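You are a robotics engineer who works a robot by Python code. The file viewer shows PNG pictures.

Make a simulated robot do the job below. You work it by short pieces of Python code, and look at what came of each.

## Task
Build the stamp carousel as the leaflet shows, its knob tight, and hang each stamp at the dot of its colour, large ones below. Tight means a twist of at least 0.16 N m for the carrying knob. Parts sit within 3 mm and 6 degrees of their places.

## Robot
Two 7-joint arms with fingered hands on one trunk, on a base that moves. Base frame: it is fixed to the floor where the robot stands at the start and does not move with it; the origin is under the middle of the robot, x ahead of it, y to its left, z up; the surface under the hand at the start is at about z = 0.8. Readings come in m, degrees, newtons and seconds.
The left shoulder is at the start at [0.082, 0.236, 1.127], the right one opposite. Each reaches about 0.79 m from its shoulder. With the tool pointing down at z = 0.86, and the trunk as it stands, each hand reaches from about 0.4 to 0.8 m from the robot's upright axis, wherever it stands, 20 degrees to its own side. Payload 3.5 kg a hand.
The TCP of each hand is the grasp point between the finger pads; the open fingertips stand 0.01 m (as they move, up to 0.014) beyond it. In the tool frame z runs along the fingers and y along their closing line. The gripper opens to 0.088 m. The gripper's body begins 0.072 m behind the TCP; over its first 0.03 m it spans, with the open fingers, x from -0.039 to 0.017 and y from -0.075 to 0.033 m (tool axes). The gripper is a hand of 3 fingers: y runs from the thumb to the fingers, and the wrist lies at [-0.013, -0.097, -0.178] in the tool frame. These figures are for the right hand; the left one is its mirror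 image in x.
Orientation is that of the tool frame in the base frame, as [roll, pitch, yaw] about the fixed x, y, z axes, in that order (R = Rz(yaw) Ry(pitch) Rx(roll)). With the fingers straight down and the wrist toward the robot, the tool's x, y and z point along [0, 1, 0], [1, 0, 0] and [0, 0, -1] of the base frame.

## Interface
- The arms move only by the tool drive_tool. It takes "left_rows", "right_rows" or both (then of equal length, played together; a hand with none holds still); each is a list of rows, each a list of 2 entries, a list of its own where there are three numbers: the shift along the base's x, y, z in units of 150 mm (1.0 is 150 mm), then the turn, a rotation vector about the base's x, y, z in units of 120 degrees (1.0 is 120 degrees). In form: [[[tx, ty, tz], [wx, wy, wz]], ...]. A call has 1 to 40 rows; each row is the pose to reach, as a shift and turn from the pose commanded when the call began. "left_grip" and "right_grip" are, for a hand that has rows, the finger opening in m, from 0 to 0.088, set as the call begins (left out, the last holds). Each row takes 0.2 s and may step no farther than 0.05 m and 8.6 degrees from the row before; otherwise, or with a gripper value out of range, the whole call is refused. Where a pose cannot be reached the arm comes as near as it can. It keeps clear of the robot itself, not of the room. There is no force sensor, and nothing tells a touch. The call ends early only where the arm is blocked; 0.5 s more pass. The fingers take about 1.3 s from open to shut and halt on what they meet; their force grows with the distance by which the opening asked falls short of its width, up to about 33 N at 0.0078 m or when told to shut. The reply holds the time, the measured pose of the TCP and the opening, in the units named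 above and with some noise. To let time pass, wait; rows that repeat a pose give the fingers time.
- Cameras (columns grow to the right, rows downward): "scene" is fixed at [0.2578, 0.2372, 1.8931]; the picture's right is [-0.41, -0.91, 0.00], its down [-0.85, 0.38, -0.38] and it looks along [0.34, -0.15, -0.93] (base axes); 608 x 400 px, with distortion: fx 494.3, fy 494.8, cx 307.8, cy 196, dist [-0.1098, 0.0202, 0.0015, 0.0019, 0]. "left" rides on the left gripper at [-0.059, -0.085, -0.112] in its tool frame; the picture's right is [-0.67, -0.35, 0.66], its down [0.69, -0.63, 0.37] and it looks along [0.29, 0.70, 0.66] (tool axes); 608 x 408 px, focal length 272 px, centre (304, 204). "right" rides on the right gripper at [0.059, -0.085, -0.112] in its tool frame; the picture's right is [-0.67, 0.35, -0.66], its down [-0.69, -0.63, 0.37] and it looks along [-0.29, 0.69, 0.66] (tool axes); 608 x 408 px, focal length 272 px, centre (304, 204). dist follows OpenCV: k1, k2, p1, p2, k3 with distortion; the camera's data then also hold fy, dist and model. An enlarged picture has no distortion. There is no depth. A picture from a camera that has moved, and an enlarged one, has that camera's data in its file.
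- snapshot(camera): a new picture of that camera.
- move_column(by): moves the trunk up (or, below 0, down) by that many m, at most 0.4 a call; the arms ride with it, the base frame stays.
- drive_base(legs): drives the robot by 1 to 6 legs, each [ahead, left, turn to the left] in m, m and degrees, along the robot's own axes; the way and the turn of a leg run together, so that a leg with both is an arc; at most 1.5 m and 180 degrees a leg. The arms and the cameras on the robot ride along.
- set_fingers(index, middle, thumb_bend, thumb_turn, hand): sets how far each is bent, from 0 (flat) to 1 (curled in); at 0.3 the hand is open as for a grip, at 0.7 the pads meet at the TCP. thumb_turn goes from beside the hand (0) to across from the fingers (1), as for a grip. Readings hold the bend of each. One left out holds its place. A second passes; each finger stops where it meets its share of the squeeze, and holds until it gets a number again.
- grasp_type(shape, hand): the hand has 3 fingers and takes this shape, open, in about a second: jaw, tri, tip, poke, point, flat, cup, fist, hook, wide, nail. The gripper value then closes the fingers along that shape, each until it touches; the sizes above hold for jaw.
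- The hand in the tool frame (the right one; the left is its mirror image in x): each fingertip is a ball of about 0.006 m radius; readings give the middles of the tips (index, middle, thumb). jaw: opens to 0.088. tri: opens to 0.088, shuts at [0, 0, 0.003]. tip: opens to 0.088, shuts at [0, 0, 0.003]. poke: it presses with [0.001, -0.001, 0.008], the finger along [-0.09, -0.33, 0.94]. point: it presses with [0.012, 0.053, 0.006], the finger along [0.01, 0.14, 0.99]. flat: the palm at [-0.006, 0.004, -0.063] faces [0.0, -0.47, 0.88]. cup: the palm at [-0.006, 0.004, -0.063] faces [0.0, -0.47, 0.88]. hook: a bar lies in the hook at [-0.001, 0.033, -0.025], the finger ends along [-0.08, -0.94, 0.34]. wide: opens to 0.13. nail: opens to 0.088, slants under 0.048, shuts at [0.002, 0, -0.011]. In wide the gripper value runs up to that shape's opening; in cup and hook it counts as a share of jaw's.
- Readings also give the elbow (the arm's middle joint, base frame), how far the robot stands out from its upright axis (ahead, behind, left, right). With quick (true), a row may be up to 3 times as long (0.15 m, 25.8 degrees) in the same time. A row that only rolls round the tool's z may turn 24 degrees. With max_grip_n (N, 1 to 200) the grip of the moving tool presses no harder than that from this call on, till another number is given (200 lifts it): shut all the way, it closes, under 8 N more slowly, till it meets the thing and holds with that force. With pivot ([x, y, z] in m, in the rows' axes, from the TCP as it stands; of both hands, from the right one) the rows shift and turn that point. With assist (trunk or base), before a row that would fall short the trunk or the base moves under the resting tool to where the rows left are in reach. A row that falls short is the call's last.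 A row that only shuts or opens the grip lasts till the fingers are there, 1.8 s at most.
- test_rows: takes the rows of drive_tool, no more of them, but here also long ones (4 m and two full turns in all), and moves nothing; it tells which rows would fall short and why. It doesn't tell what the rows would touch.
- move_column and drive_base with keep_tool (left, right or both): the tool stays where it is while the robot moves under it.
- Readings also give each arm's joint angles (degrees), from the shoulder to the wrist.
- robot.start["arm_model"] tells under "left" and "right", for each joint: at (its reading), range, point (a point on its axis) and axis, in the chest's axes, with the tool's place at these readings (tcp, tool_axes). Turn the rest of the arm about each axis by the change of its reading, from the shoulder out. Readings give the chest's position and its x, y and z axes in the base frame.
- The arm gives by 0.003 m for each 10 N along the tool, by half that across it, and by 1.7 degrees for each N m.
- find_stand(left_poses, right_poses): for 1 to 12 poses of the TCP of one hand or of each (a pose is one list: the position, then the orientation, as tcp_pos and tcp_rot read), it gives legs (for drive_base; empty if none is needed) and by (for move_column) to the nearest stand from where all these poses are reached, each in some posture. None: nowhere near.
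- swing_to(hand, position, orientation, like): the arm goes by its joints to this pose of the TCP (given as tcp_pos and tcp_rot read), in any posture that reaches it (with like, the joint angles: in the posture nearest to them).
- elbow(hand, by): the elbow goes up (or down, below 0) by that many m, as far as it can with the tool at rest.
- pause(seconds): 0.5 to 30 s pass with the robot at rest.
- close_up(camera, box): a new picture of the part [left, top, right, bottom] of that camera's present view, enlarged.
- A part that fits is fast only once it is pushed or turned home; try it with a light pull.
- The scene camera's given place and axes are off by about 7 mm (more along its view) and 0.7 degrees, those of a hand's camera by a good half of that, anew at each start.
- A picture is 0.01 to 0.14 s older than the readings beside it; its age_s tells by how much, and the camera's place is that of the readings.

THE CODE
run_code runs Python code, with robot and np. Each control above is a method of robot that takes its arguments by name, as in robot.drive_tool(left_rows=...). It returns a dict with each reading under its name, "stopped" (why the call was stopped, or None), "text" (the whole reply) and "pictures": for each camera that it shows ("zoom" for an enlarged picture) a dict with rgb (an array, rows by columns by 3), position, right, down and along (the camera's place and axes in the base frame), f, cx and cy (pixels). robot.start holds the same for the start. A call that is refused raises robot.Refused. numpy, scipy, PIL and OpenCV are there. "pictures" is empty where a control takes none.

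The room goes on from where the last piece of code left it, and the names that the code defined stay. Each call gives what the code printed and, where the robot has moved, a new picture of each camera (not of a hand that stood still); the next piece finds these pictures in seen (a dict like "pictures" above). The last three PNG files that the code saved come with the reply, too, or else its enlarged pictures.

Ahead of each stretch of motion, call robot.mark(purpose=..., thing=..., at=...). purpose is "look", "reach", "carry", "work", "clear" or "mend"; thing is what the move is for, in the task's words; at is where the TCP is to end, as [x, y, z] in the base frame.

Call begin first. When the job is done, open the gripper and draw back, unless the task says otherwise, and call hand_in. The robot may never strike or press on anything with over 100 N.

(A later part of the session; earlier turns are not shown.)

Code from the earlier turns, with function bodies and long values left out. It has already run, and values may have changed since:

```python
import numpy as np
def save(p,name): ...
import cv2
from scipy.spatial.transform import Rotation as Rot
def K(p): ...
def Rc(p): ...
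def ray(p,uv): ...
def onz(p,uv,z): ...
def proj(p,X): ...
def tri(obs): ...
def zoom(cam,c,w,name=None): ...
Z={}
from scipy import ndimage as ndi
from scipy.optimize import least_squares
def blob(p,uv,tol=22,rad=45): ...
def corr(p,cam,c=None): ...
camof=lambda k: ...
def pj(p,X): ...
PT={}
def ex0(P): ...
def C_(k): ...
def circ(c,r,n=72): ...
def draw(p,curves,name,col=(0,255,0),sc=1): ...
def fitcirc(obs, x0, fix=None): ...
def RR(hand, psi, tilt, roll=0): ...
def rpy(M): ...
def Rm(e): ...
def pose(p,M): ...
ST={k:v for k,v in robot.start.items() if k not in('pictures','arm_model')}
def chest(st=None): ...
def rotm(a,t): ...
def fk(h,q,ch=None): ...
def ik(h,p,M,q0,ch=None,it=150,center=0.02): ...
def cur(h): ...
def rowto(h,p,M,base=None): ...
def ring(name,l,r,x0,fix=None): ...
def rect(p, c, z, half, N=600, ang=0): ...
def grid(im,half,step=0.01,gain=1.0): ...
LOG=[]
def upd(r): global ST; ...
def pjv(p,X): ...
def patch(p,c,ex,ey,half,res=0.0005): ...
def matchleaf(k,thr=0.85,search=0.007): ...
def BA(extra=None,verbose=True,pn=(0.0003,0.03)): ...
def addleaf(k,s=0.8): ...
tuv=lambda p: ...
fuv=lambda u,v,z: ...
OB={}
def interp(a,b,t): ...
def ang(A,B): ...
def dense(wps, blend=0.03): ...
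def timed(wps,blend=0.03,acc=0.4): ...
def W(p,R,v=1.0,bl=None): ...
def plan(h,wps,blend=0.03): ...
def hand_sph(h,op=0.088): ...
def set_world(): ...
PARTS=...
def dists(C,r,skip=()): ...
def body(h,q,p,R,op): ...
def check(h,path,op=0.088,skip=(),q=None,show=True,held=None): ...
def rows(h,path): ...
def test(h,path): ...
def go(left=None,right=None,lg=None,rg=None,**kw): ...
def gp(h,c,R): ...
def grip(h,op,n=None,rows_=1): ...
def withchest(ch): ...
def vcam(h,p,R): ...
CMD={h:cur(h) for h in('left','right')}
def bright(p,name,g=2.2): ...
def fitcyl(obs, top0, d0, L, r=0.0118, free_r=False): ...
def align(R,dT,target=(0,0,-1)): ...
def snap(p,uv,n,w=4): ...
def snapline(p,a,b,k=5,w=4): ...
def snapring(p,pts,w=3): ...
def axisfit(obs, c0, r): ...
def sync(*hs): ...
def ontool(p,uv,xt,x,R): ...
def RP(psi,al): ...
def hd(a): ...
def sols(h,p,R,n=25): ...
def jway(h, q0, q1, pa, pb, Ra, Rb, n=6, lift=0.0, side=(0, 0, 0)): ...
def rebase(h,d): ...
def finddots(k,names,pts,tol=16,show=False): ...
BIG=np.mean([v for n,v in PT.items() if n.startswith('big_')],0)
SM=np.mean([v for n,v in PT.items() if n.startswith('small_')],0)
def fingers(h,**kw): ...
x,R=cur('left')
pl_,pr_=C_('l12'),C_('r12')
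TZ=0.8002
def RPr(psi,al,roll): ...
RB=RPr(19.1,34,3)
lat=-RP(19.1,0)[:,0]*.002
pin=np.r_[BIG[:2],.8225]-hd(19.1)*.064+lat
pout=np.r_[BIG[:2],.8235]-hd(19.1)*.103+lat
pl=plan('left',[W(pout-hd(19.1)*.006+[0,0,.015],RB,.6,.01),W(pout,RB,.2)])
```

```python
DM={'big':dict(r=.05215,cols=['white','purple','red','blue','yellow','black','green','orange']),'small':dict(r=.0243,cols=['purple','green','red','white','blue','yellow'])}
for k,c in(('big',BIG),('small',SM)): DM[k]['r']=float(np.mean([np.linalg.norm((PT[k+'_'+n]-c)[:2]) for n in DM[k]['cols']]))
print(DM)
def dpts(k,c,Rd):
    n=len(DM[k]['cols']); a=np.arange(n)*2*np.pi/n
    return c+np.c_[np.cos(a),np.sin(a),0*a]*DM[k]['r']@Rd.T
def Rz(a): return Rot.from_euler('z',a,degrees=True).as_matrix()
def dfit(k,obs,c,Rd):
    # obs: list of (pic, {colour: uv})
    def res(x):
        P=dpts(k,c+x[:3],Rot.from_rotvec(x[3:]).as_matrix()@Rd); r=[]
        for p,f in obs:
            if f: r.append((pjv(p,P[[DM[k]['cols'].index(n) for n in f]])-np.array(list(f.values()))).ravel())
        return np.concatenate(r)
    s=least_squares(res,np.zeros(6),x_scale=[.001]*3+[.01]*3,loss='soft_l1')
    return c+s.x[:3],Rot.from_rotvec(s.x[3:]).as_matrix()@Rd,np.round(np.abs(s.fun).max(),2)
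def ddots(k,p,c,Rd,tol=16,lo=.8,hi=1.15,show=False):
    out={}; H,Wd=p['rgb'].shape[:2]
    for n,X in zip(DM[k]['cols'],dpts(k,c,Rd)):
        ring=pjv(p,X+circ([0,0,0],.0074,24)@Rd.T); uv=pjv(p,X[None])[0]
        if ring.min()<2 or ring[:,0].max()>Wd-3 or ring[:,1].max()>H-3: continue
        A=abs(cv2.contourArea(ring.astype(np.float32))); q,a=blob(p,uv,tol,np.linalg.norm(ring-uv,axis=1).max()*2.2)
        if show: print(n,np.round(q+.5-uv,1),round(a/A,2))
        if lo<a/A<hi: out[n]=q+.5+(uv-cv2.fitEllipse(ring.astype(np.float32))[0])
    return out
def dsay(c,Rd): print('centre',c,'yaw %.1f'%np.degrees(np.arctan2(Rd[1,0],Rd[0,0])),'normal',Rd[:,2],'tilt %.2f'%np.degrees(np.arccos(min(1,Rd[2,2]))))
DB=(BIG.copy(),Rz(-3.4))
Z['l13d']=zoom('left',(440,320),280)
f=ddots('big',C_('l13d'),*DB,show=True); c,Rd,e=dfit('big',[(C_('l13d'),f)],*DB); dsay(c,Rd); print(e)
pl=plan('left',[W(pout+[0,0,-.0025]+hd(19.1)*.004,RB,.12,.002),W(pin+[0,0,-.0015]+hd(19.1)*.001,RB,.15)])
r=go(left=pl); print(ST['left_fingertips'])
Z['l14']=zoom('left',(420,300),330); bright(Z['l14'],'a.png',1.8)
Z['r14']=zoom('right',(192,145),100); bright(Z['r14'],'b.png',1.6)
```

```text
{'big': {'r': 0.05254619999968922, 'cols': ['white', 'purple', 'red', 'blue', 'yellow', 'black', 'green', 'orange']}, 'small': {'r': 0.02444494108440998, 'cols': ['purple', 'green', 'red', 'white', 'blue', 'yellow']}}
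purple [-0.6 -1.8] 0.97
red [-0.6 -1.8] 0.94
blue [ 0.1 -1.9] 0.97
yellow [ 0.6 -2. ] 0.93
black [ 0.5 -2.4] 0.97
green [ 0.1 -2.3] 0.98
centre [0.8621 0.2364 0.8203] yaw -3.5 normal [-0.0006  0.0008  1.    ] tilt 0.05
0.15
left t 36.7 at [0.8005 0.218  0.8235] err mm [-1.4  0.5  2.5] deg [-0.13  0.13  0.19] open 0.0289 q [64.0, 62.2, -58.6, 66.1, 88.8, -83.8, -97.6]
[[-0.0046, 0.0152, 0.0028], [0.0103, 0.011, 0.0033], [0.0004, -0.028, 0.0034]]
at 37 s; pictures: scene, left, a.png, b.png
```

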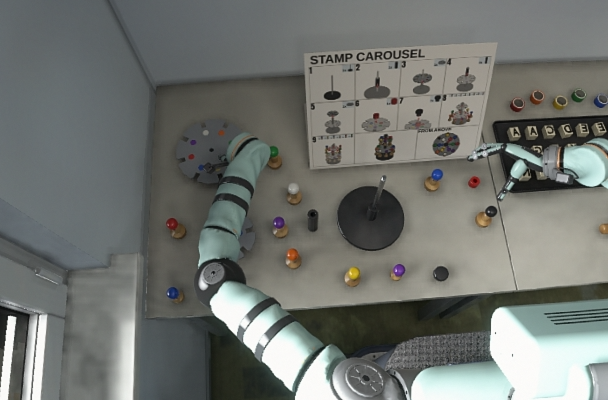

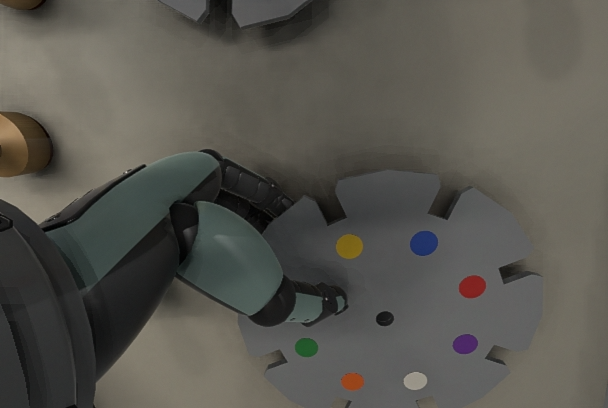

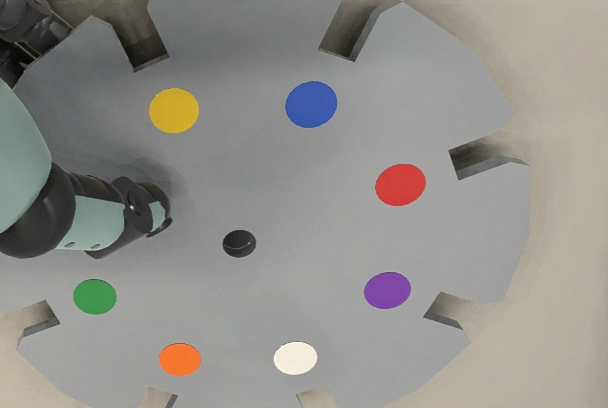

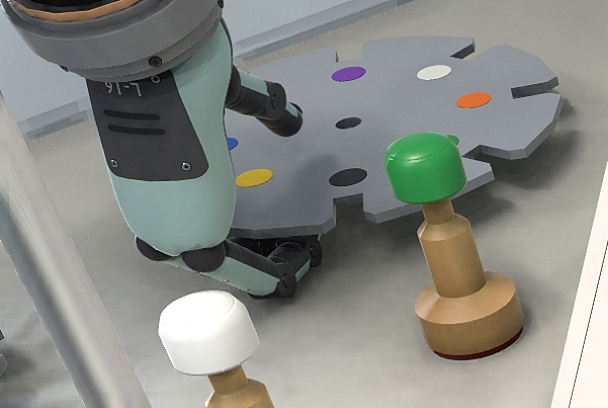

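```python
def dmeas(k,D,cam='left',centre=None,w=None,key=None,show=False,name=None,pics=None):
    c,Rd=D
    if pics is None:
        full=corr(robot.snapshot(camera=cam)['pictures'][cam],cam); uv=pjv(full,dpts(k,c,Rd))
        uv=np.clip(uv,0,[608,408]); lo,hi=uv.min(0),uv.max(0)
        p=corr(zoom(cam,(lo+hi)/2,min(600,max(110,(hi[0]-lo[0])*1.15+50,((hi[1]-lo[1])*1.15+50)*1.5))),cam)
    else: p=pics
    if name: bright(p,name,1.6)
    f=hdots(k,p,c,Rd,show)
    c,Rd,e=dfit(k,[(p,f)],c,Rd)
    f=ddots(k,p,c,Rd,lo=.88,hi=1.1); c,Rd,e=dfit(k,[(p,f)],c,Rd); print(len(f),'dots, max res',e); dsay(c,Rd)
    return c,Rd
HUE=dict(red=(0,8),orange=(11,6),yellow=(23,7),green=(65,20),blue=(113,9),purple=(137,12))
def hdots(k,p,c,Rd,show=False):
    hsv=cv2.cvtColor(cv2.GaussianBlur(p['rgb'],(5,5),0),cv2.COLOR_RGB2HSV).astype(int); out={}
    for n,X in zip(DM[k]['cols'],dpts(k,c,Rd)):
        if n not in HUE: continue
        h0,dh=HUE[n]
        if n=='red': h0,dh=179,5
        m=(np.abs((hsv[...,0]-h0+90)%180-90)<=dh)&(hsv[...,1]>110)&(hsv[...,2]>25)
        lab,nl=ndi.label(m); ring=pjv(p,X+circ([0,0,0],.0074,24)@Rd.T); A=abs(cv2.contourArea(ring.astype(np.float32))); uv=ring.mean(0); best=None
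        for i,sl in enumerate(ndi.find_objects(lab)):
            yy,xx=np.nonzero(lab[sl]==i+1)
            if not .55<len(xx)/A<1.6 or sl[0].start==0 or sl[1].start==0 or sl[0].stop==m.shape[0] or sl[1].stop==m.shape[1]: continue
            q=np.array([xx.mean()+sl[1].start,yy.mean()+sl[0].start])+.5; d=np.linalg.norm(q-uv)
            if best is None or d<best[0]: best=(d,q)
        if best and best[0]<7*np.sqrt(A): out[n]=best[1]
        if show: print(n,best)
    return out
DB=dmeas('big',DB)
r=fingers('left',thumb_bend=0.95); print(cur('left')[0]-CMD['left'][0])
DB=dmeas('big',DB,name='a.png')
Z['r15']=zoom('right',(192,145),100); bright(Z['r15'],'b.png',1.6)
```

```text
7 dots, max res 0.15
centre [0.8616 0.235  0.822 ] yaw -3.5 normal [-0.0027  0.0018  1.    ] tilt 0.19
38.0 [0.54, 0.62, 0.68, 1.0] [[-0.0042, 0.0219, 0.0038], [0.0106, 0.0143, 0.0047], [-0.0049, 0.0077, -0.0086]] 0.0038
[0.0009 0.     0.0057]
7 dots, max res 0.24
centre [0.8594 0.2352 0.8229] yaw -3.1 normal [-0.0509 -0.0172  0.9986] tilt 3.08
at 38 s; pictures: scene, left, a.png, b.png
```

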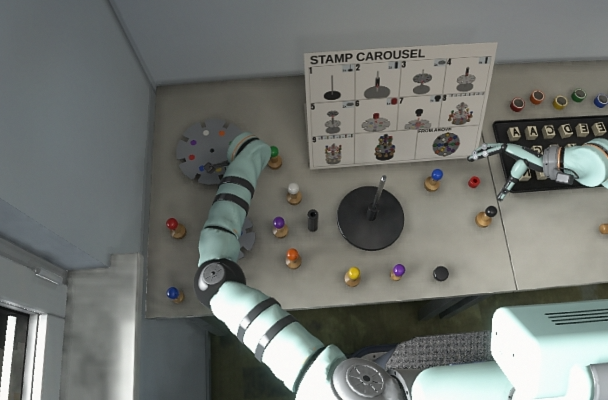

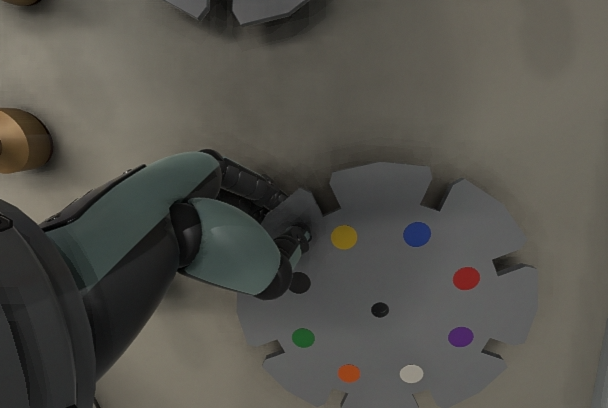

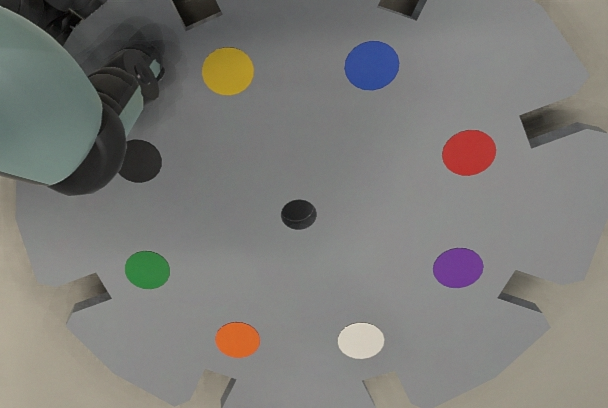

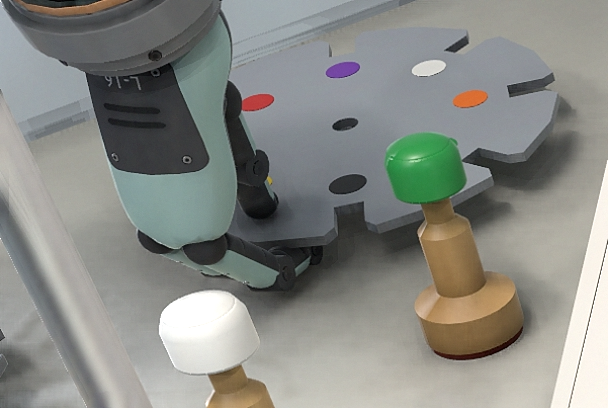

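```python
robot.mark(purpose='carry',thing='large disc',at=[.52,.015,.90])
def inhand(D,h='left'):
    x,R=cur(h); return (D[0]-x)@R,R.T@D[1]
def fromhand(H,h='left'):
    x,R=cur(h); return x+R@H[0],R@H[1]
H0=inhand(DB)
p0,Rc0=CMD['left']
pl=plan('left',[W(p0+[0,0,.015],Rc0,.15),W(p0+[0,0,.045],Rc0,.3)])
r=go(left=pl); print(ST['left_fingertips'])
DB=dmeas('big',fromhand(H0),name='a.png'); H1=inhand(DB); print(H0[0],H1[0],H0[1][:,2],H1[1][:,2])
Z['r16']=zoom('right',(185,125),110); bright(Z['r16'],'b.png',1.6)
```

```text
left t 39.4 at [0.8018 0.2181 0.8661] err mm [-0.1  0.6  0.1] deg [ 0.15 -0.1   0.27] open 0.0025 q [66.9, 65.7, -57.5, 70.1, 92.9, -89.8, -95.1]
[[-0.0042, 0.0204, 0.0039], [0.0142, 0.0153, 0.0074], [-0.0051, 0.0113, -0.0104]]
7 dots, max res 0.17
centre [0.8531 0.2312 0.8362] yaw -5.0 normal [0.2229 0.3023 0.9268] tilt 22.06
[ 0.0007 -0.0293  0.0517] [ 0.0045 -0.0049  0.0605] [-0.0429 -0.8054 -0.5912] [-0.262  -0.9299 -0.2583]
at 39 s; pictures: scene, left, a.png, b.png
```

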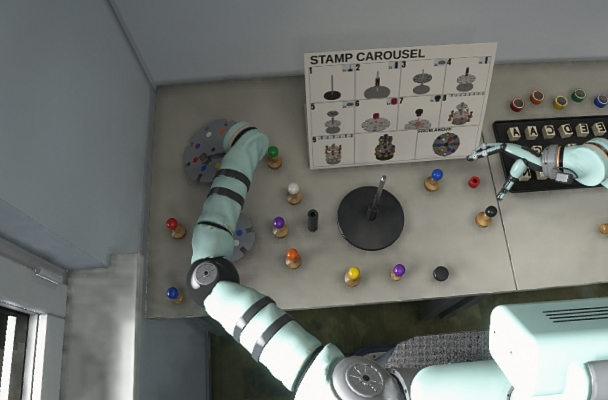

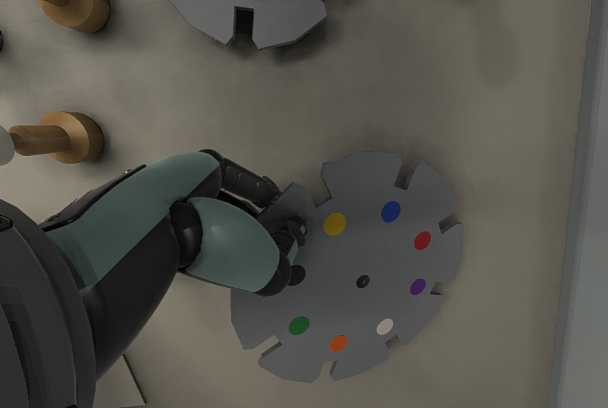

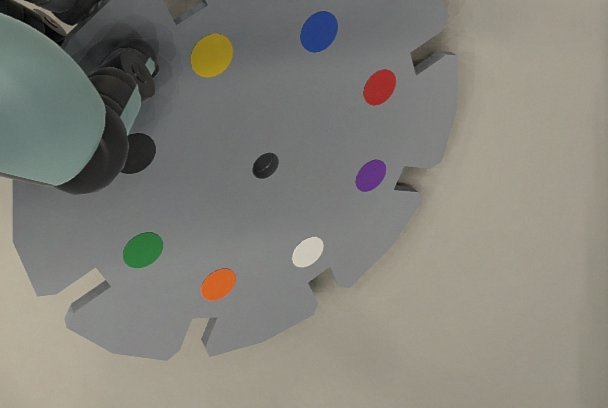

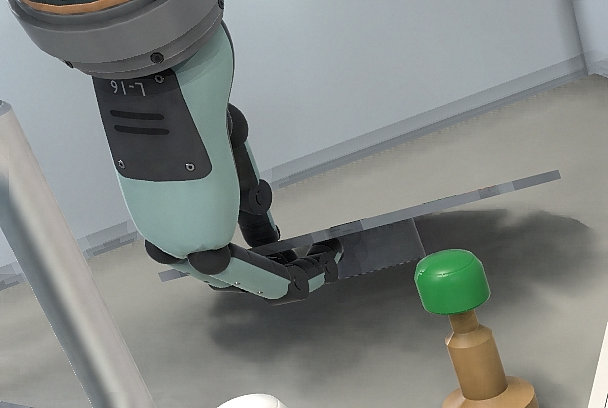

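```python
x,R=cur('left'); p0,Rc0=CMD['left']
Rn=align(Rc0,H1[1][:,2],(0,0,1)); piv=np.array([0.003,0.014,0.0])
pl=plan('left',[W(p0+Rc0@piv-Rn@piv+[0,0,.008],Rn,.5)]); check('left',pl,.02,skip=('big',))
r=go(left=pl); print(ST['left_fingertips'])
DB=dmeas('big',fromhand(H1),name='a.png'); H2=inhand(DB); print(H1[0],H2[0],H1[1][:,2],H2[1][:,2])
print('lowest rim',DB[0][2]-.0877*np.sqrt(1-DB[1][2,2]**2)-.004)
Z['r17']=zoom('right',(185,125),110); bright(Z['r17'],'b.png',1.6)
```

```text
left rows 7 ikerr 0.0000 0.0 q end [ 68.  63. -66.  79.  72. -96. -78.] max step 4.0
  q min [ 67.  63. -66.  70.  72. -96. -95.] max [ 68.  65. -58.  79.  91. -90. -78.]
  clear [('greenL', (0.037, 6, 11)), ('table', (0.044, 0, 1)), ('whiteL', (0.048, 6, 11)), ('greenL_f', (0.067, 6, 11)), ('small', (0.071, 6, 9))]
left t 41.1 at [0.7993 0.2134 0.8761] err mm [ 0.4 -0.   0. ] deg [-0.07 -0.05 -0.01] open 0.0063 q [68.4, 64.2, -67.1, 80.2, 72.2, -95.5, -76.5]
[[-0.0023, 0.0253, 0.0044], [0.013, 0.0107, 0.0063], [-0.0078, 0.016, -0.0132]]
7 dots, max res 0.11
centre [0.8519 0.2381 0.8533] yaw 1.0 normal [-0.0306  0.4895  0.8715] tilt 29.37
[ 0.0045 -0.0049  0.0605] [0.0012 0.007  0.062 ] [-0.262  -0.9299 -0.2583] [-0.6805 -0.7306 -0.0562]
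lowest rim 0.8062815747760261
at 41 s; pictures: scene, left, a.png, b.png
```

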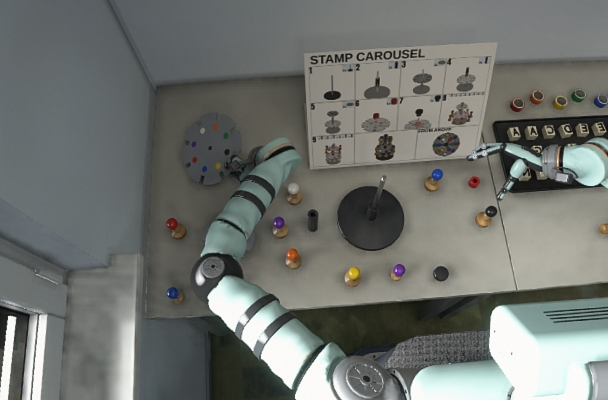

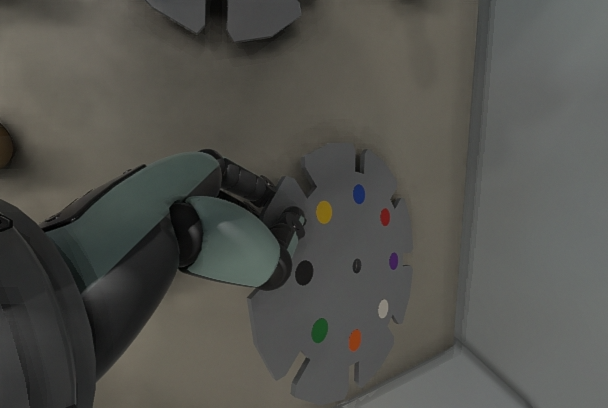

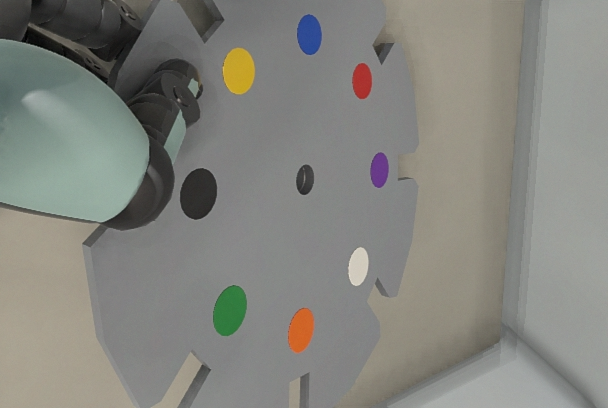

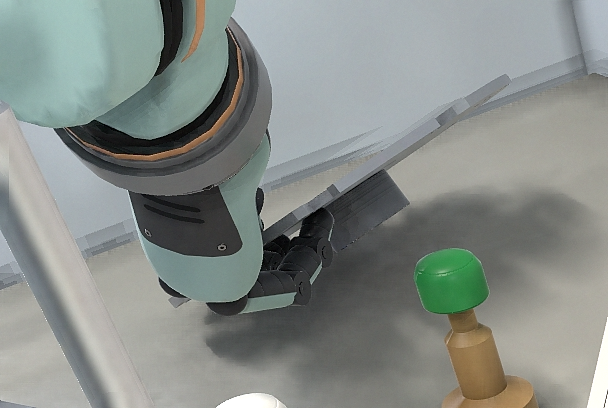

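```python
x,R=cur('left'); p0,Rc0=CMD['left']
Rn=align(Rc0,H2[1][:,2],(0,0,1)); piv=H2[0]*.4
pl=plan('left',[W(p0+Rc0@piv-Rn@piv+[0,0,.012],Rn,.5)]); check('left',pl,.02,skip=('big',))
r=go(left=pl); print(ST['left_fingertips'],ST['left_bend'])
DB=dmeas('big',fromhand(H2),name='a.png'); H3=inhand(DB); print(H2[0],H3[0],H2[1][:,2],H3[1][:,2])
Z['r18']=zoom('right',(185,125),110); bright(Z['r18'],'b.png',1.6)
```

```text
left rows 9 ikerr 0.0000 0.0 q end [  72.   52.  -77.   68.   68. -117.  -75.] max step 3.0
  q min [  69.   52.  -77.   68.   68. -117.  -77.] max [ 72.  63. -68.  78.  72. -96. -75.]
  clear [('greenL', (0.014, 8, 12)), ('whiteL', (0.018, 8, 13)), ('greenL_f', (0.049, 8, 11)), ('table', (0.05, 2, 4)), ('whiteL_f', (0.058, 8, 11))]
left t 43.3 at [0.7991 0.2093 0.883 ] err mm [-0.  -0.8  0.3] deg [ 0.36 -0.23 -0.12] open 0.0265 q [72.1, 52.3, -76.5, 69.1, 68.1, -118.4, -74.2]
[[-0.0034, 0.018, 0.0038], [0.011, -0.0003, 0.0044], [-0.0179, 0.0307, -0.0323]] [0.58, 0.71, 1.0, 0.39]
Traceback (most recent call last):
  File "code63", line 6, in <module>
    DB=dmeas('big',fromhand(H2),name='a.png'); H3=inhand(DB); print(H2[0],H3[0],H2[1][:,2],H3[1][:,2])
  File "code60", line 11, in dmeas
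    c,Rd,e=dfit(k,[(p,f)],c,Rd)
           ~~~~^^^^^^^^^^^^^^^^
  File "code59", line 16, in dfit
    s=least_squares(res,np.zeros(6),x_scale=[.001]*3+[.01]*3,loss='soft_l1')
  File "code59", line 15, in res
    return np.concatenate(r)
           ~~~~~~~~~~~~~~^^^
ValueError: need at least one array to concatenate
at 43 s; pictures: scene, left, a.png
```

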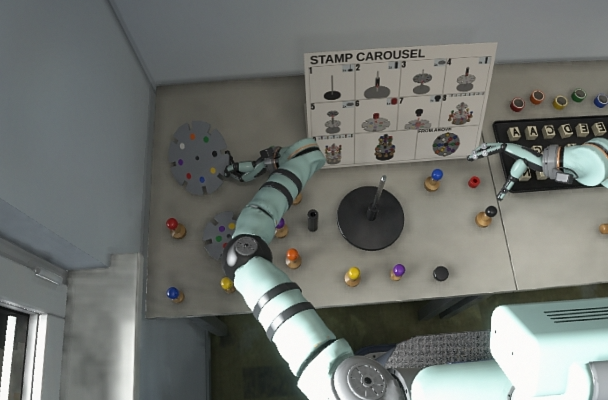

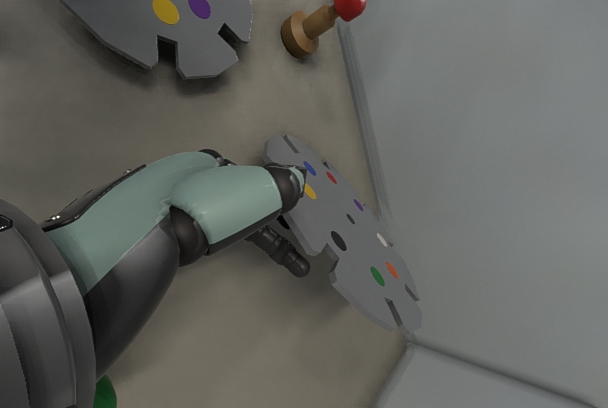

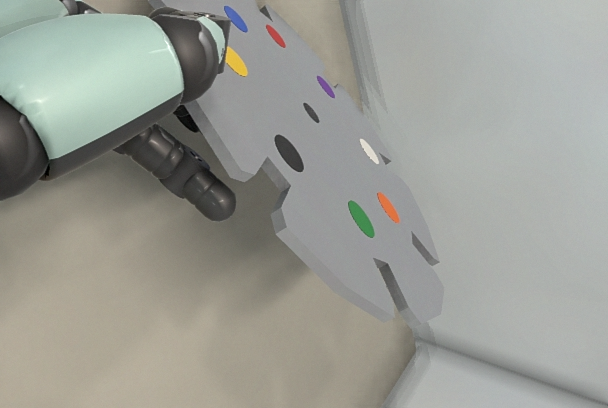

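```python
Z['l18']=zoom('left',(335,230),300); bright(Z['l18'],'a.png',1.7)
Z['r18']=zoom('right',(180,130),130); bright(Z['r18'],'b.png',1.6)
Z['s18']=zoom('scene',(215,160),130); bright(Z['s18'],'c.png',1.8)
c0=np.array([.855,.27,.835]); Rd0=align(Rz(0),np.array([0,0,1.]),np.array([.1,.45,.89])/np.linalg.norm([.1,.45,.89]))
fs=hdots('big',C_('s18'),c0,Rd0,True)
c,Rd,e=dfit('big',[(C_('s18'),fs)],c0,Rd0); dsay(c,Rd)
fl=hdots('big',C_('l18'),c,Rd,True)
c,Rd,e=dfit('big',[(C_('s18'),fs),(C_('l18'),fl)],c,Rd); dsay(c,Rd); print(e)
DB=(c,Rd); H=inhand(DB); print(H[0],H[1][:,2]); x,R=cur('left')
for t in ST['left_fingertips']:
    w=(x+R@np.array(t)-c)@Rd; print(x+R@np.array(t),'r %.4f az %.1f h %.4f'%(np.hypot(*w[:2]),np.degrees(np.arctan2(w[1],w[0])),w[2]))
print('lowest rim',c[2]-.0877*np.sqrt(1-Rd[2,2]**2)-.004,tuv(c))
```

```text
purple (np.float64(50.91137265293161), array([147.3976, 210.3396]))
red (np.float64(51.44101066750677), array([185.8354, 274.0673]))
blue (np.float64(52.72979938079579), array([247.6329, 290.4405]))
yellow (np.float64(38.68428486892632), array([297.9346, 248.9273]))
green (np.float64(41.82522768034387), array([265.5724, 106.4658]))
orange (np.float64(60.30846236826578), array([202.2358,  91.8706]))
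centre [0.8348 0.2749 0.8586] yaw 26.3 normal [-0.2632  0.5747  0.7749] tilt 39.21
purple None
red (np.float64(3.357441382039468), array([297.0556,  98.1374]))
blue (np.float64(4.078080366508287), array([253.4838,  79.5121]))
yellow (np.float64(6.930361916555618), array([252.9401, 126.8848]))
green (np.float64(4.780990282332654), array([390.585 , 298.3738]))
orange (np.float64(3.9889118989056276), array([420.2484, 285.7925]))
centre [0.8342 0.2749 0.8605] yaw 26.3 normal [-0.2608  0.5777  0.7735] tilt 39.33
3.27
[-0.0164  0.0419  0.0634] [-0.9911 -0.133   0.0109]
[0.7948 0.2238 0.872 ] r 0.0647 az -154.1 h -0.0103
[0.8066 0.204  0.8755] r 0.0743 az -139.5 h -0.0221
[0.754  0.2234 0.8745] r 0.0963 az -170.7 h 0.0020
lowest rim 0.8008974745054513 [0.6899 0.5436 0.8605]
at 43 s; pictures: a.png, b.png, c.png
```

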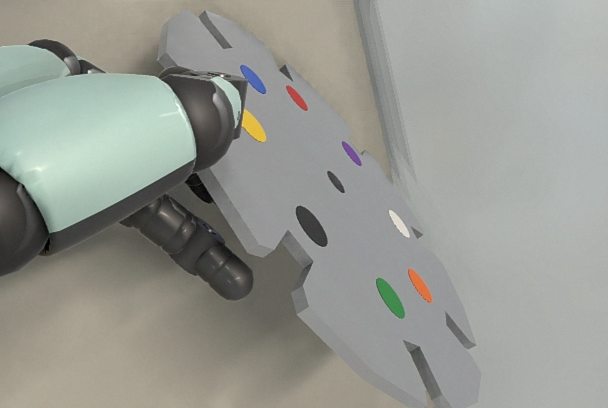

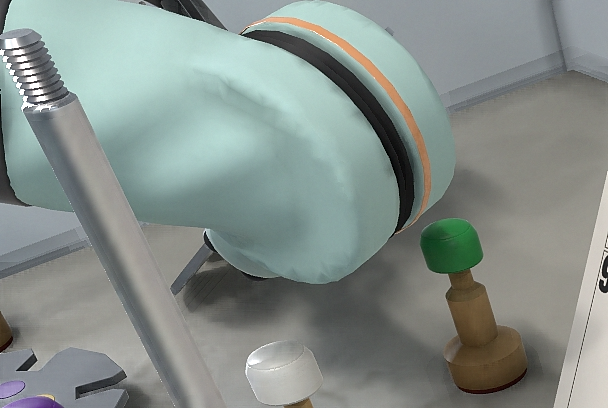

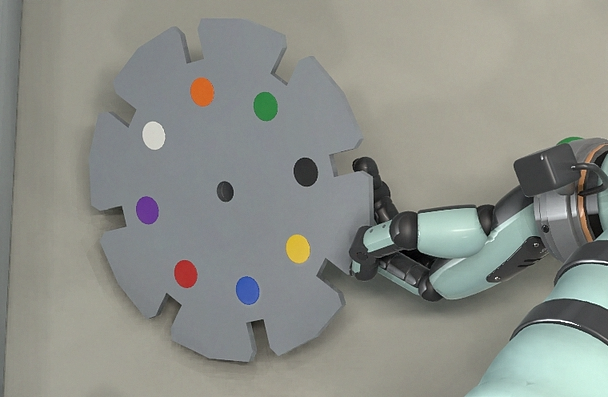

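```python
robot.mark(purpose='mend',thing='large disc',at=[.80,.20,.822])
p0,Rc0=CMD['left']; it=np.array([-.004,.017,.0035]); tip0=p0+Rc0@it
zt=Rc0[:,2]; psi=np.degrees(np.arctan2(zt[1],zt[0])); print(psi,np.degrees(np.arcsin(-zt[2])),tip0)
def pitched(R,psi,d): return Rot.from_rotvec(hd(psi+90)*np.radians(d)).as_matrix()@R
Ra=pitched(Rc0,psi,20); Rb=pitched(Rc0,psi,35)
ta=tip0+[.006,-.012,-.032]; tb=tip0+[.006,-.02,-.060]
pl=plan('left',[W(ta-Ra@it,Ra,.4)]); check('left',pl,.02,skip=('big',))
check('left',timed([W(ta-Ra@it,Ra),W(tb-Rb@it,Rb,.4)]),.02,skip=('big',))
r=go(left=pl); print(ST['left_fingertips'])
Z['s19']=zoom('scene',(215,160),130); bright(Z['s19'],'c.png',1.8)
Z['l19']=zoom('left',(360,260),330); bright(Z['l19'],'a.png',1.7)
fs=hdots('big',C_('s19'),*DB)
c,Rd,e=dfit('big',[(C_('s19'),fs)],*DB); fl=hdots('big',C_('l19'),c,Rd)
c,Rd,e=dfit('big',[(C_('s19'),fs),(C_('l19'),fl)],c,Rd); dsay(c,Rd); print(e,len(fs),len(fl)); DB=(c,Rd)
def tipsrel():
    x,R=cur('left'); c,Rd=DB
    for t in ST['left_fingertips']:
        w=(x+R@np.array(t)-c)@Rd; print(x+R@np.array(t),'r %.4f az %.1f h %.4f'%(np.hypot(*w[:2]),np.degrees(np.arctan2(w[1],w[0])),w[2]))
    print('lowest rim',c[2]-.0877*np.sqrt(1-Rd[2,2]**2)-.004,tuv(c))
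tipsrel()
```

```text
28.877718159799954 3.2190373091706532 [0.7947 0.2242 0.8728]
left rows 8 ikerr 0.0000 0.0 q end [  74.   48.  -71.   55.   79. -110.  -96.] max step 3.0
  q min [  72.   48.  -76.   55.   69. -117.  -96.] max [  74.   52.  -71.   68.   79. -110.  -76.]
  clear [('greenL', (0.002, 7, 12)), ('whiteL', (0.019, 0, 13)), ('table', (0.026, 7, 1)), ('greenL_f', (0.04, 7, 11)), ('leaflet', (0.05, 7, 15))]
left rows 6 ikerr 0.0000 0.0 q end [  76.   40.  -68.   35.   87. -106. -115.] max step 5.0
  q min [  74.   40.  -71.   35.   80. -110. -115.] max [  76.   48.  -68.   54.   87. -106.  -97.]
  clear [('greenL', (-0.008, 5, 12)), ('table', (-0.0, 5, 1)), ('greenL_f', (0.03, 5, 11)), ('leaflet', (0.04, 5, 15)), ('whiteL', (0.044, 0, 13))]
left t 45.4 at [0.8083 0.1987 0.8523] err mm [ 0.1 -1.1  1.2] deg [-0.01 -0.46  0.12] open 0.0235 q [73.7, 48.4, -70.8, 56.3, 79.3, -111.4, -94.6]
[[-0.0023, 0.0289, 0.0045], [0.011, -0.0003, 0.0044], [-0.0193, 0.0292, -0.0305]]
centre [0.827  0.2767 0.8271] yaw 35.3 normal [0.091  0.2482 0.9644] tilt 15.33
1.87 6 4
[0.795  0.2157 0.8324] r 0.0679 az -154.0 h -0.0129
[0.8134 0.192  0.8439] r 0.0872 az -135.5 h -0.0060
[0.7644 0.2133 0.8564] r 0.0935 az -169.6 h 0.0069
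lowest rim 0.7998984024910569 [0.6825 0.5428 0.8271]
at 45 s; pictures: scene, left, c.png, a.png
```

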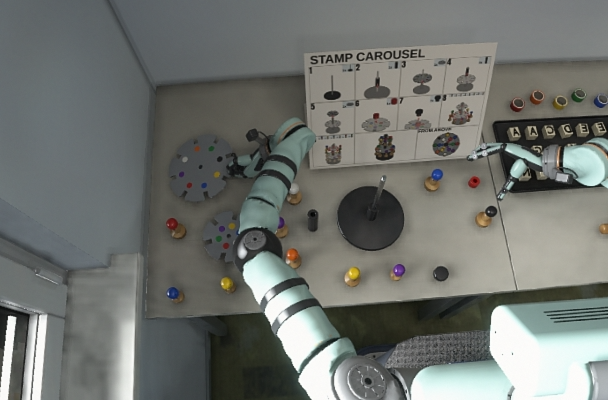

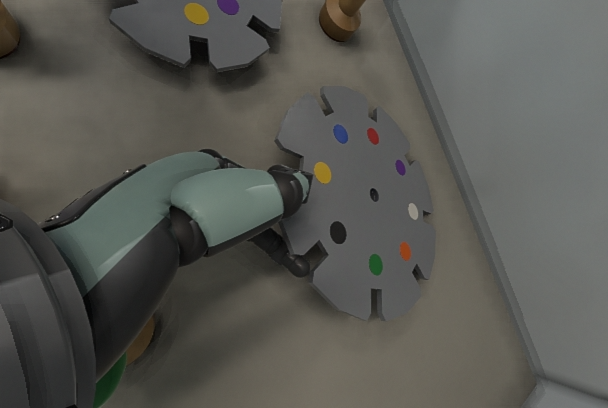

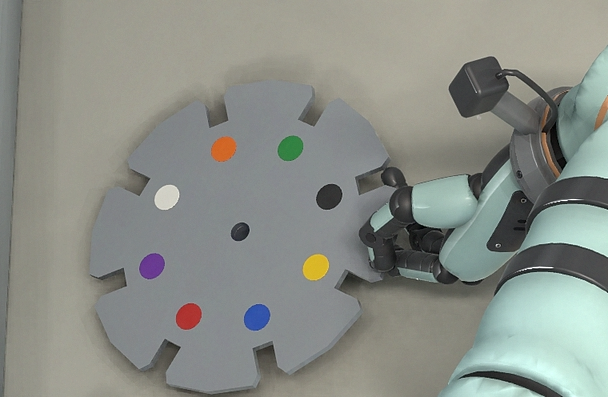

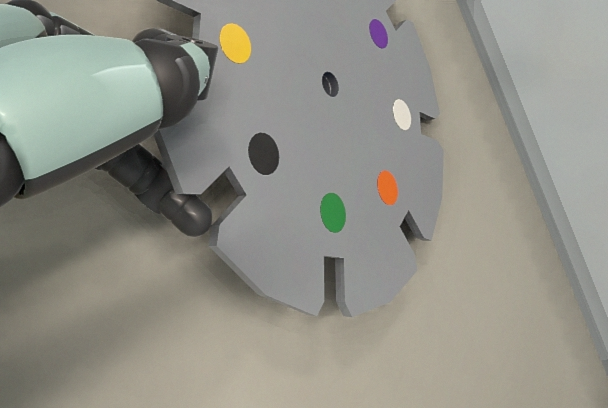

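```python
Z['r19']=zoom('right',(195,140),110); bright(Z['r19'],'b.png',1.6)
draw(C_('r19'),[circ(np.r_[OB['greenL'][:2],TZ],.0178),circ(np.r_[OB['greenL'][:2],TZ+.058],.0122)],'a.png')
x,R=cur('left'); c,Rd=DB
for t in[(-.019,.029,-.03),(-.008,.016,-.013),(-.005,.008,-.0055),(0,-.007,.003),(0,-.02,.003),(0,-.03,.003)]:
    w=(x+R@np.array(t)-c)@Rd; print(t,'r %.4f h %.4f'%(np.hypot(*w[:2]),w[2]))
print(R.T@Rd[:,2])
# hub radius from the side view
p=C_('r17'); x17,R17=np.array(LOG[-3]['left_tcp_pos']),Rm(LOG[-3]['left_tcp_rot']); print(x17)
c17,Rd17=np.array([0.8519,0.2381,0.8533]),align(Rz(1),np.array([0,0,1.]),np.array([-0.0306,0.4895,0.8715]))
draw(p,[c17+circ([0,0,0],.089)@Rd17.T,c17+circ([0,0,-.021],.025)@Rd17.T],'c.png')
```

```text
(-0.019, 0.029, -0.03) r 0.0931 h 0.0067
(-0.008, 0.016, -0.013) r 0.0842 h 0.0025
(-0.005, 0.008, -0.0055) r 0.0821 h 0.0035
(0, -0.007, 0.003) r 0.0855 h 0.0068
(0, -0.02, 0.003) r 0.0926 h 0.0145
(0, -0.03, 0.003) r 0.0985 h 0.0205
[-0.7829 -0.5925 -0.19  ]
[0.7993 0.2134 0.8761]
at 45 s; pictures: b.png, a.png, c.png
```

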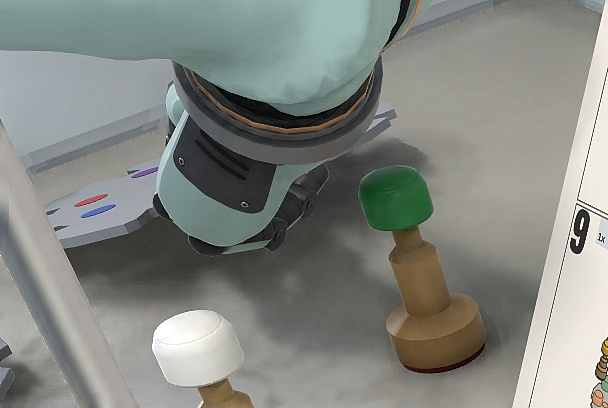

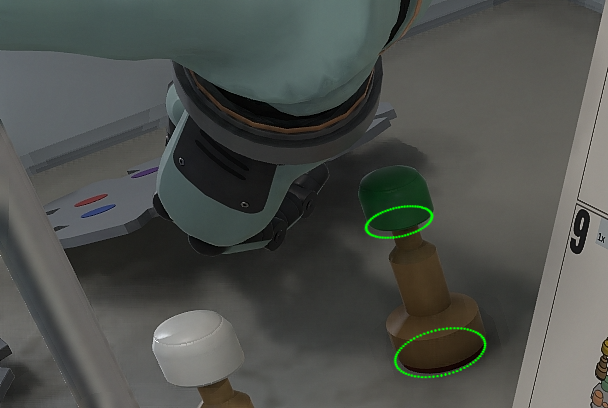

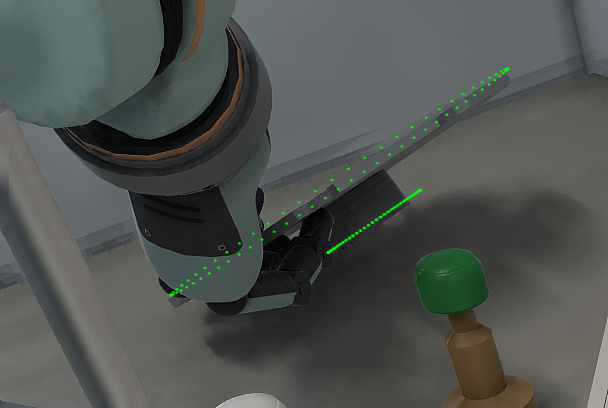

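```python
r=grip('left',.046)
def dboth(k,D,cs=None,ws=130,names=('a.png','c.png'),cam='left'):
    ps=corr(zoom('scene',pjv(C_('s0_full'),D[0][None])[0],ws),'scene')
    full=corr(robot.snapshot(camera=cam)['pictures'][cam],cam); pl_=corr(zoom(cam,pjv(full,D[0][None])[0],360),cam)
    if names: bright(pl_,names[0],1.6); bright(ps,names[1],1.6)
    fs=hdots(k,ps,*D); c,Rd=D
    if len(fs)>=4: c,Rd,e=dfit(k,[(ps,fs)],*D)
    fl=hdots(k,pl_,c,Rd)
    c,Rd,e=dfit(k,[(ps,fs),(pl_,fl)],c,Rd); dsay(c,Rd); print('res',e,len(fs),len(fl)); return c,Rd
DB=dboth('big',DB); tipsrel()
```

```text
left t 50.6 at [0.8081 0.199  0.8522] err mm [-0.1 -0.8  1.1] deg [ 0.07 -0.29  0.25] open 0.0545 q [73.7, 48.4, -70.7, 56.3, 79.3, -111.3, -94.7]
[[-0.0045, 0.0401, 0.0042], [0.0091, 0.0294, 0.0029], [0.0, -0.029, 0.0032]] [0.38, 0.49, 0.48, 1.0]
centre [0.8265 0.2809 0.8259] yaw 33.6 normal [0.1413 0.2036 0.9688] tilt 14.35
res 1.23 6 6
[0.7876 0.2226 0.8263] r 0.0679 az -157.9 h -0.0169
[0.7945 0.2067 0.8255] r 0.0783 az -147.2 h -0.0199
[0.8275 0.1872 0.8705] r 0.1009 az -126.5 h 0.0244
lowest rim 0.8001207118767896 [0.6805 0.5466 0.8259]
at 51 s; pictures: scene, left, a.png, c.png
```

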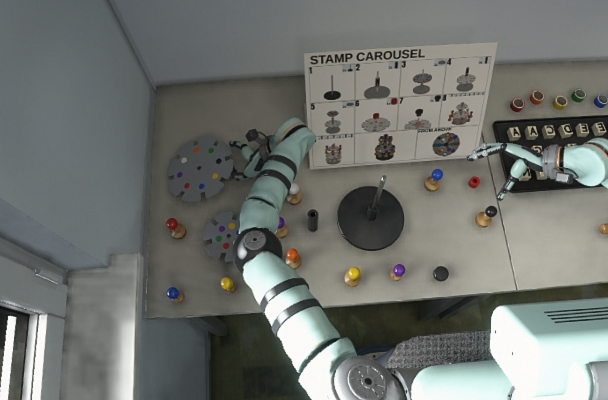

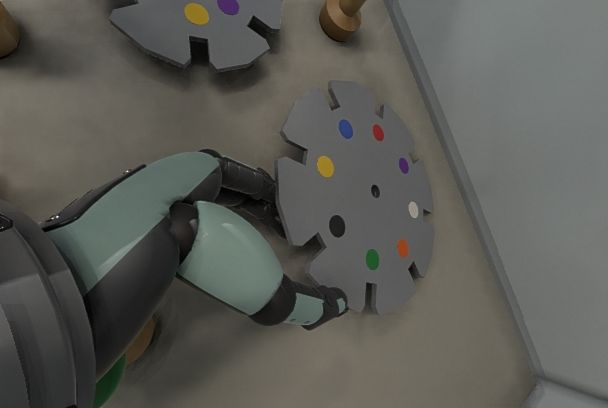

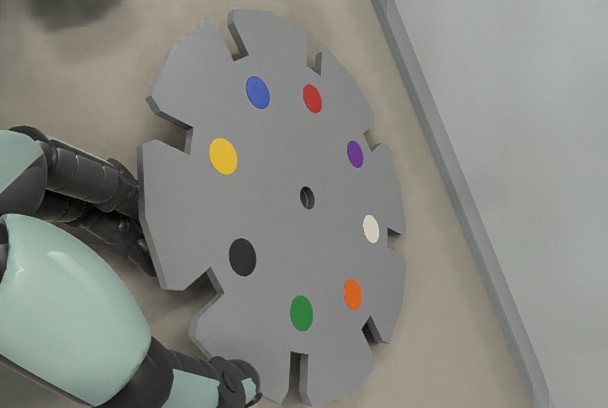

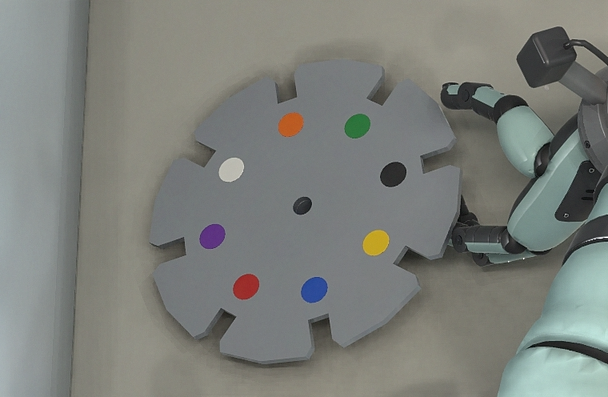

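```python
c=DB[0]; PARTS['big']=(c[0],c[1],.817,.821,.088); set_world()
ps=46; RD=RP(ps,24)
pD=np.r_[c[:2],.8405]-hd(ps)*.038-RD[:,0]*.002
p0,Rc0=CMD['left']
Rm_=interp((p0,Rc0),(pD,RD),.75)[1]
tipm=np.array([.003,.030,.003])
tm=np.r_[c[:2],.8195]-hd(54)*.068
pl=plan('left',[W(tm-Rm_@tipm,Rm_,.5,.01),W(pD,RD,.25)]); check('left',pl,.046,skip=('big',)); test('left',pl)
for p,R in pl:
    o=[]
    for t in([-.005,.029,.003],[-.008,.035,-.03],[.01,.029,.003],[.015,.046,-.031],[0,-.029,.003]):
        w=(p+R@np.array(t)-c)@DB[1]; o+=[np.hypot(*w[:2]),w[2]]
    print(np.round(np.array(o)*1000))
```

```text
left rows 18 ikerr 0.0000 0.0 q end [ 66.  60. -60.  64.  80. -91. -64.] max step 3.0
  q min [  66.   48.  -70.   55.   79. -110.  -95.] max [ 74.  60. -60.  64.  82. -91. -64.]
  clear [('greenL', (0.003, 0, 12)), ('table', (0.006, 17, 1)), ('greenL_f', (0.04, 0, 11)), ('whiteL', (0.043, 0, 13)), ('leaflet', (0.051, 0, 15))]
every row is in reach
[ 70. -10.  98.  -6.  77. -21. 105. -30.  98.  24.]
[ 69. -12.  98.  -8.  76. -22. 105. -32.  94.  25.]
[ 69. -13.  98. -10.  75. -23. 105. -33.  90.  27.]
[ 68. -14.  98. -12.  74. -23. 105. -34.  86.  28.]
[ 67. -15.  98. -13.  73. -24. 105. -35.  82.  29.]
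[ 66. -16.  97. -15.  72. -24. 104. -36.  78.  30.]
[ 66. -17.  97. -16.  71. -24. 104. -36.  74.  31.]
[ 65. -18.  97. -17.  70. -24. 104. -37.  70.  32.]
[ 64. -19.  97. -19.  69. -24. 103. -37.  66.  33.]
[ 64. -20.  96. -19.  67. -24. 102. -36.  63.  34.]
[ 62. -20.  95. -20.  65. -24. 101. -36.  59.  34.]
[ 59. -21.  93. -21.  62. -24.  98. -36.  54.  34.]
[ 56. -21.  90. -22.  59. -24.  95. -36.  50.  34.]
[ 53. -22.  87. -22.  55. -24.  91. -36.  46.  34.]
[ 51. -23.  84. -23.  52. -24.  88. -36.  42.  34.]
[ 48. -23.  81. -23.  49. -24.  85. -36.  38.  33.]
[ 45. -24.  79. -24.  45. -24.  82. -36.  35.  33.]
[ 43. -24.  77. -24.  43. -24.  80. -36.  33.  33.]
at 53 s; pictures: scene
```

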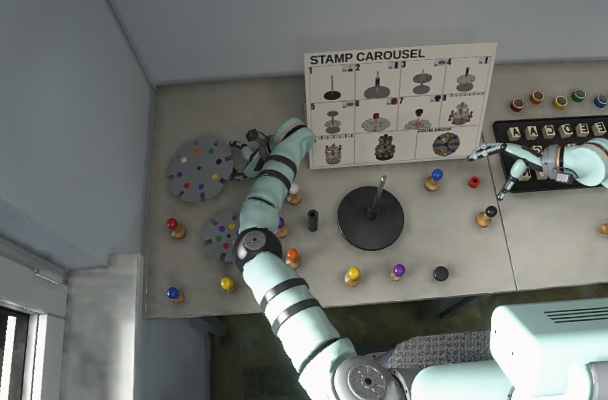

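```python
robot.mark(purpose='reach',thing='large disc',at=list(map(float,pD)))
pD=pD+[0,0,.001]
pl=plan('left',[W(tm+[0,0,.005]-Rm_@tipm,Rm_,.7,.01),W(pD,RD,.25)]); check('left',pl,.046,skip=('big',))
r=go(left=pl,lg=.044); print(ST['left_fingertips'])
DB=dboth('big',DB); tipsrel()
Z['r20']=zoom('right',(180,140),110); bright(Z['r20'],'b.png',1.6)
```

```text
left rows 15 ikerr 0.0000 0.0 q end [ 66.  60. -60.  64.  80. -92. -64.] max step 4.0
  q min [  66.   48.  -70.   55.   79. -110.  -95.] max [ 74.  60. -60.  64.  82. -92. -64.]
  clear [('greenL', (0.003, 0, 12)), ('table', (0.007, 14, 1)), ('greenL_f', (0.04, 0, 11)), ('whiteL', (0.043, 0, 13)), ('leaflet', (0.052, 0, 15))]
left t 56.2 at [0.7984 0.2549 0.8414] err mm [-0.2 -0.  -0.1] deg [ 0.01 -0.28  0.1 ] open 0.0447 q [66.5, 61.3, -61.8, 65.4, 80.9, -91.4, -62.5]
[[-0.0047, 0.0279, 0.0029], [0.009, 0.0283, 0.0023], [0.0006, -0.0293, 0.0018]]
centre [0.8234 0.2833 0.828 ] yaw 25.8 normal [0.1255 0.1466 0.9812] tilt 11.13
res 3.36 6 4
[0.7891 0.2519 0.8147] r 0.0431 az -164.2 h -0.0220
[0.7985 0.2419 0.8146] r 0.0449 az -146.4 h -0.0224
[0.8081 0.2643 0.8675] r 0.0316 az -155.3 h 0.0340
lowest rim 0.8071231325972323 [0.6768 0.5478 0.828 ]
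at 56 s; pictures: scene, left, a.png, c.png, b.png
```

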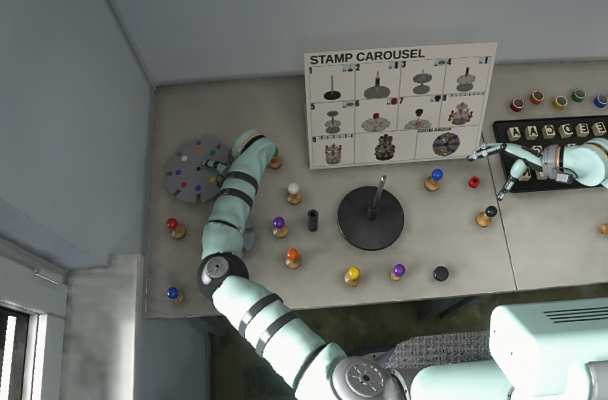

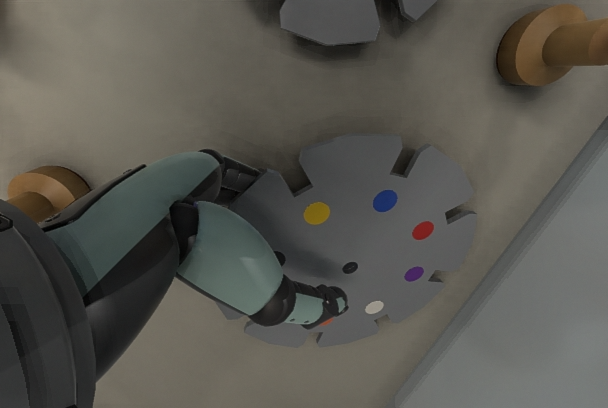

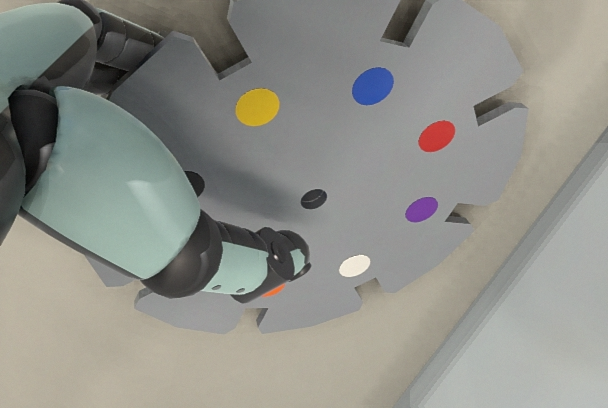

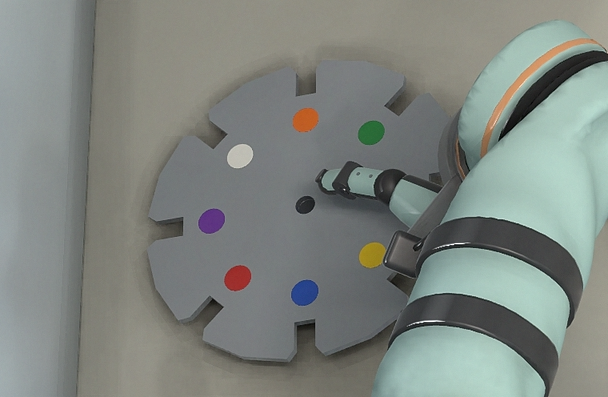

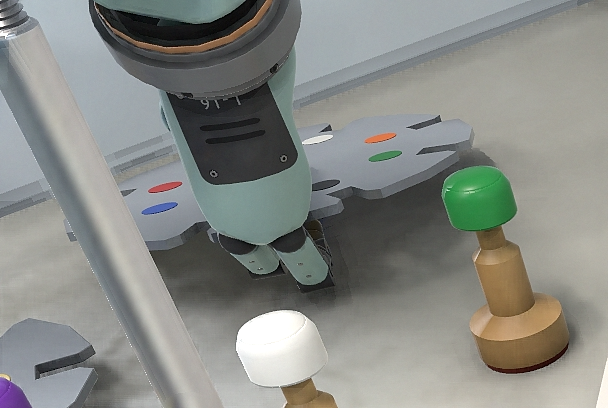

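```python
r=grip('left',0.0)
DB=dmeas('big',DB,name='a.png'); tipsrel(); H4=inhand(DB); print(H4[0],H4[1][:,2])
```

```text
left t 59.3 at [0.7986 0.2549 0.8417] err mm [-0.  -0.   0.2] deg [ 0.22 -0.21  0.3 ] open 0.0118 q [66.5, 61.2, -61.9, 65.3, 80.8, -91.5, -62.6]
[[-0.0043, 0.0154, 0.0019], [0.0082, 0.0137, 0.0035], [-0.0022, 0.0054, -0.0019]] [0.63, 0.63, 0.78, 1.0]
6 dots, max res 0.12
centre [0.8257 0.2845 0.8253] yaw 27.3 normal [0.065  0.2143 0.9746] tilt 12.94
[0.7924 0.2547 0.8268] r 0.0442 az -166.7 h -0.0071
[0.8029 0.2476 0.8277] r 0.0429 az -150.0 h -0.0070
[0.7943 0.2536 0.8375] r 0.0456 az -162.5 h 0.0032
lowest rim 0.8016626625644552 [0.6786 0.5497 0.8253]
[-0.0008 -0.0011  0.0433] [-0.1011 -0.9727 -0.2088]
at 59 s; pictures: scene, left, a.png
```

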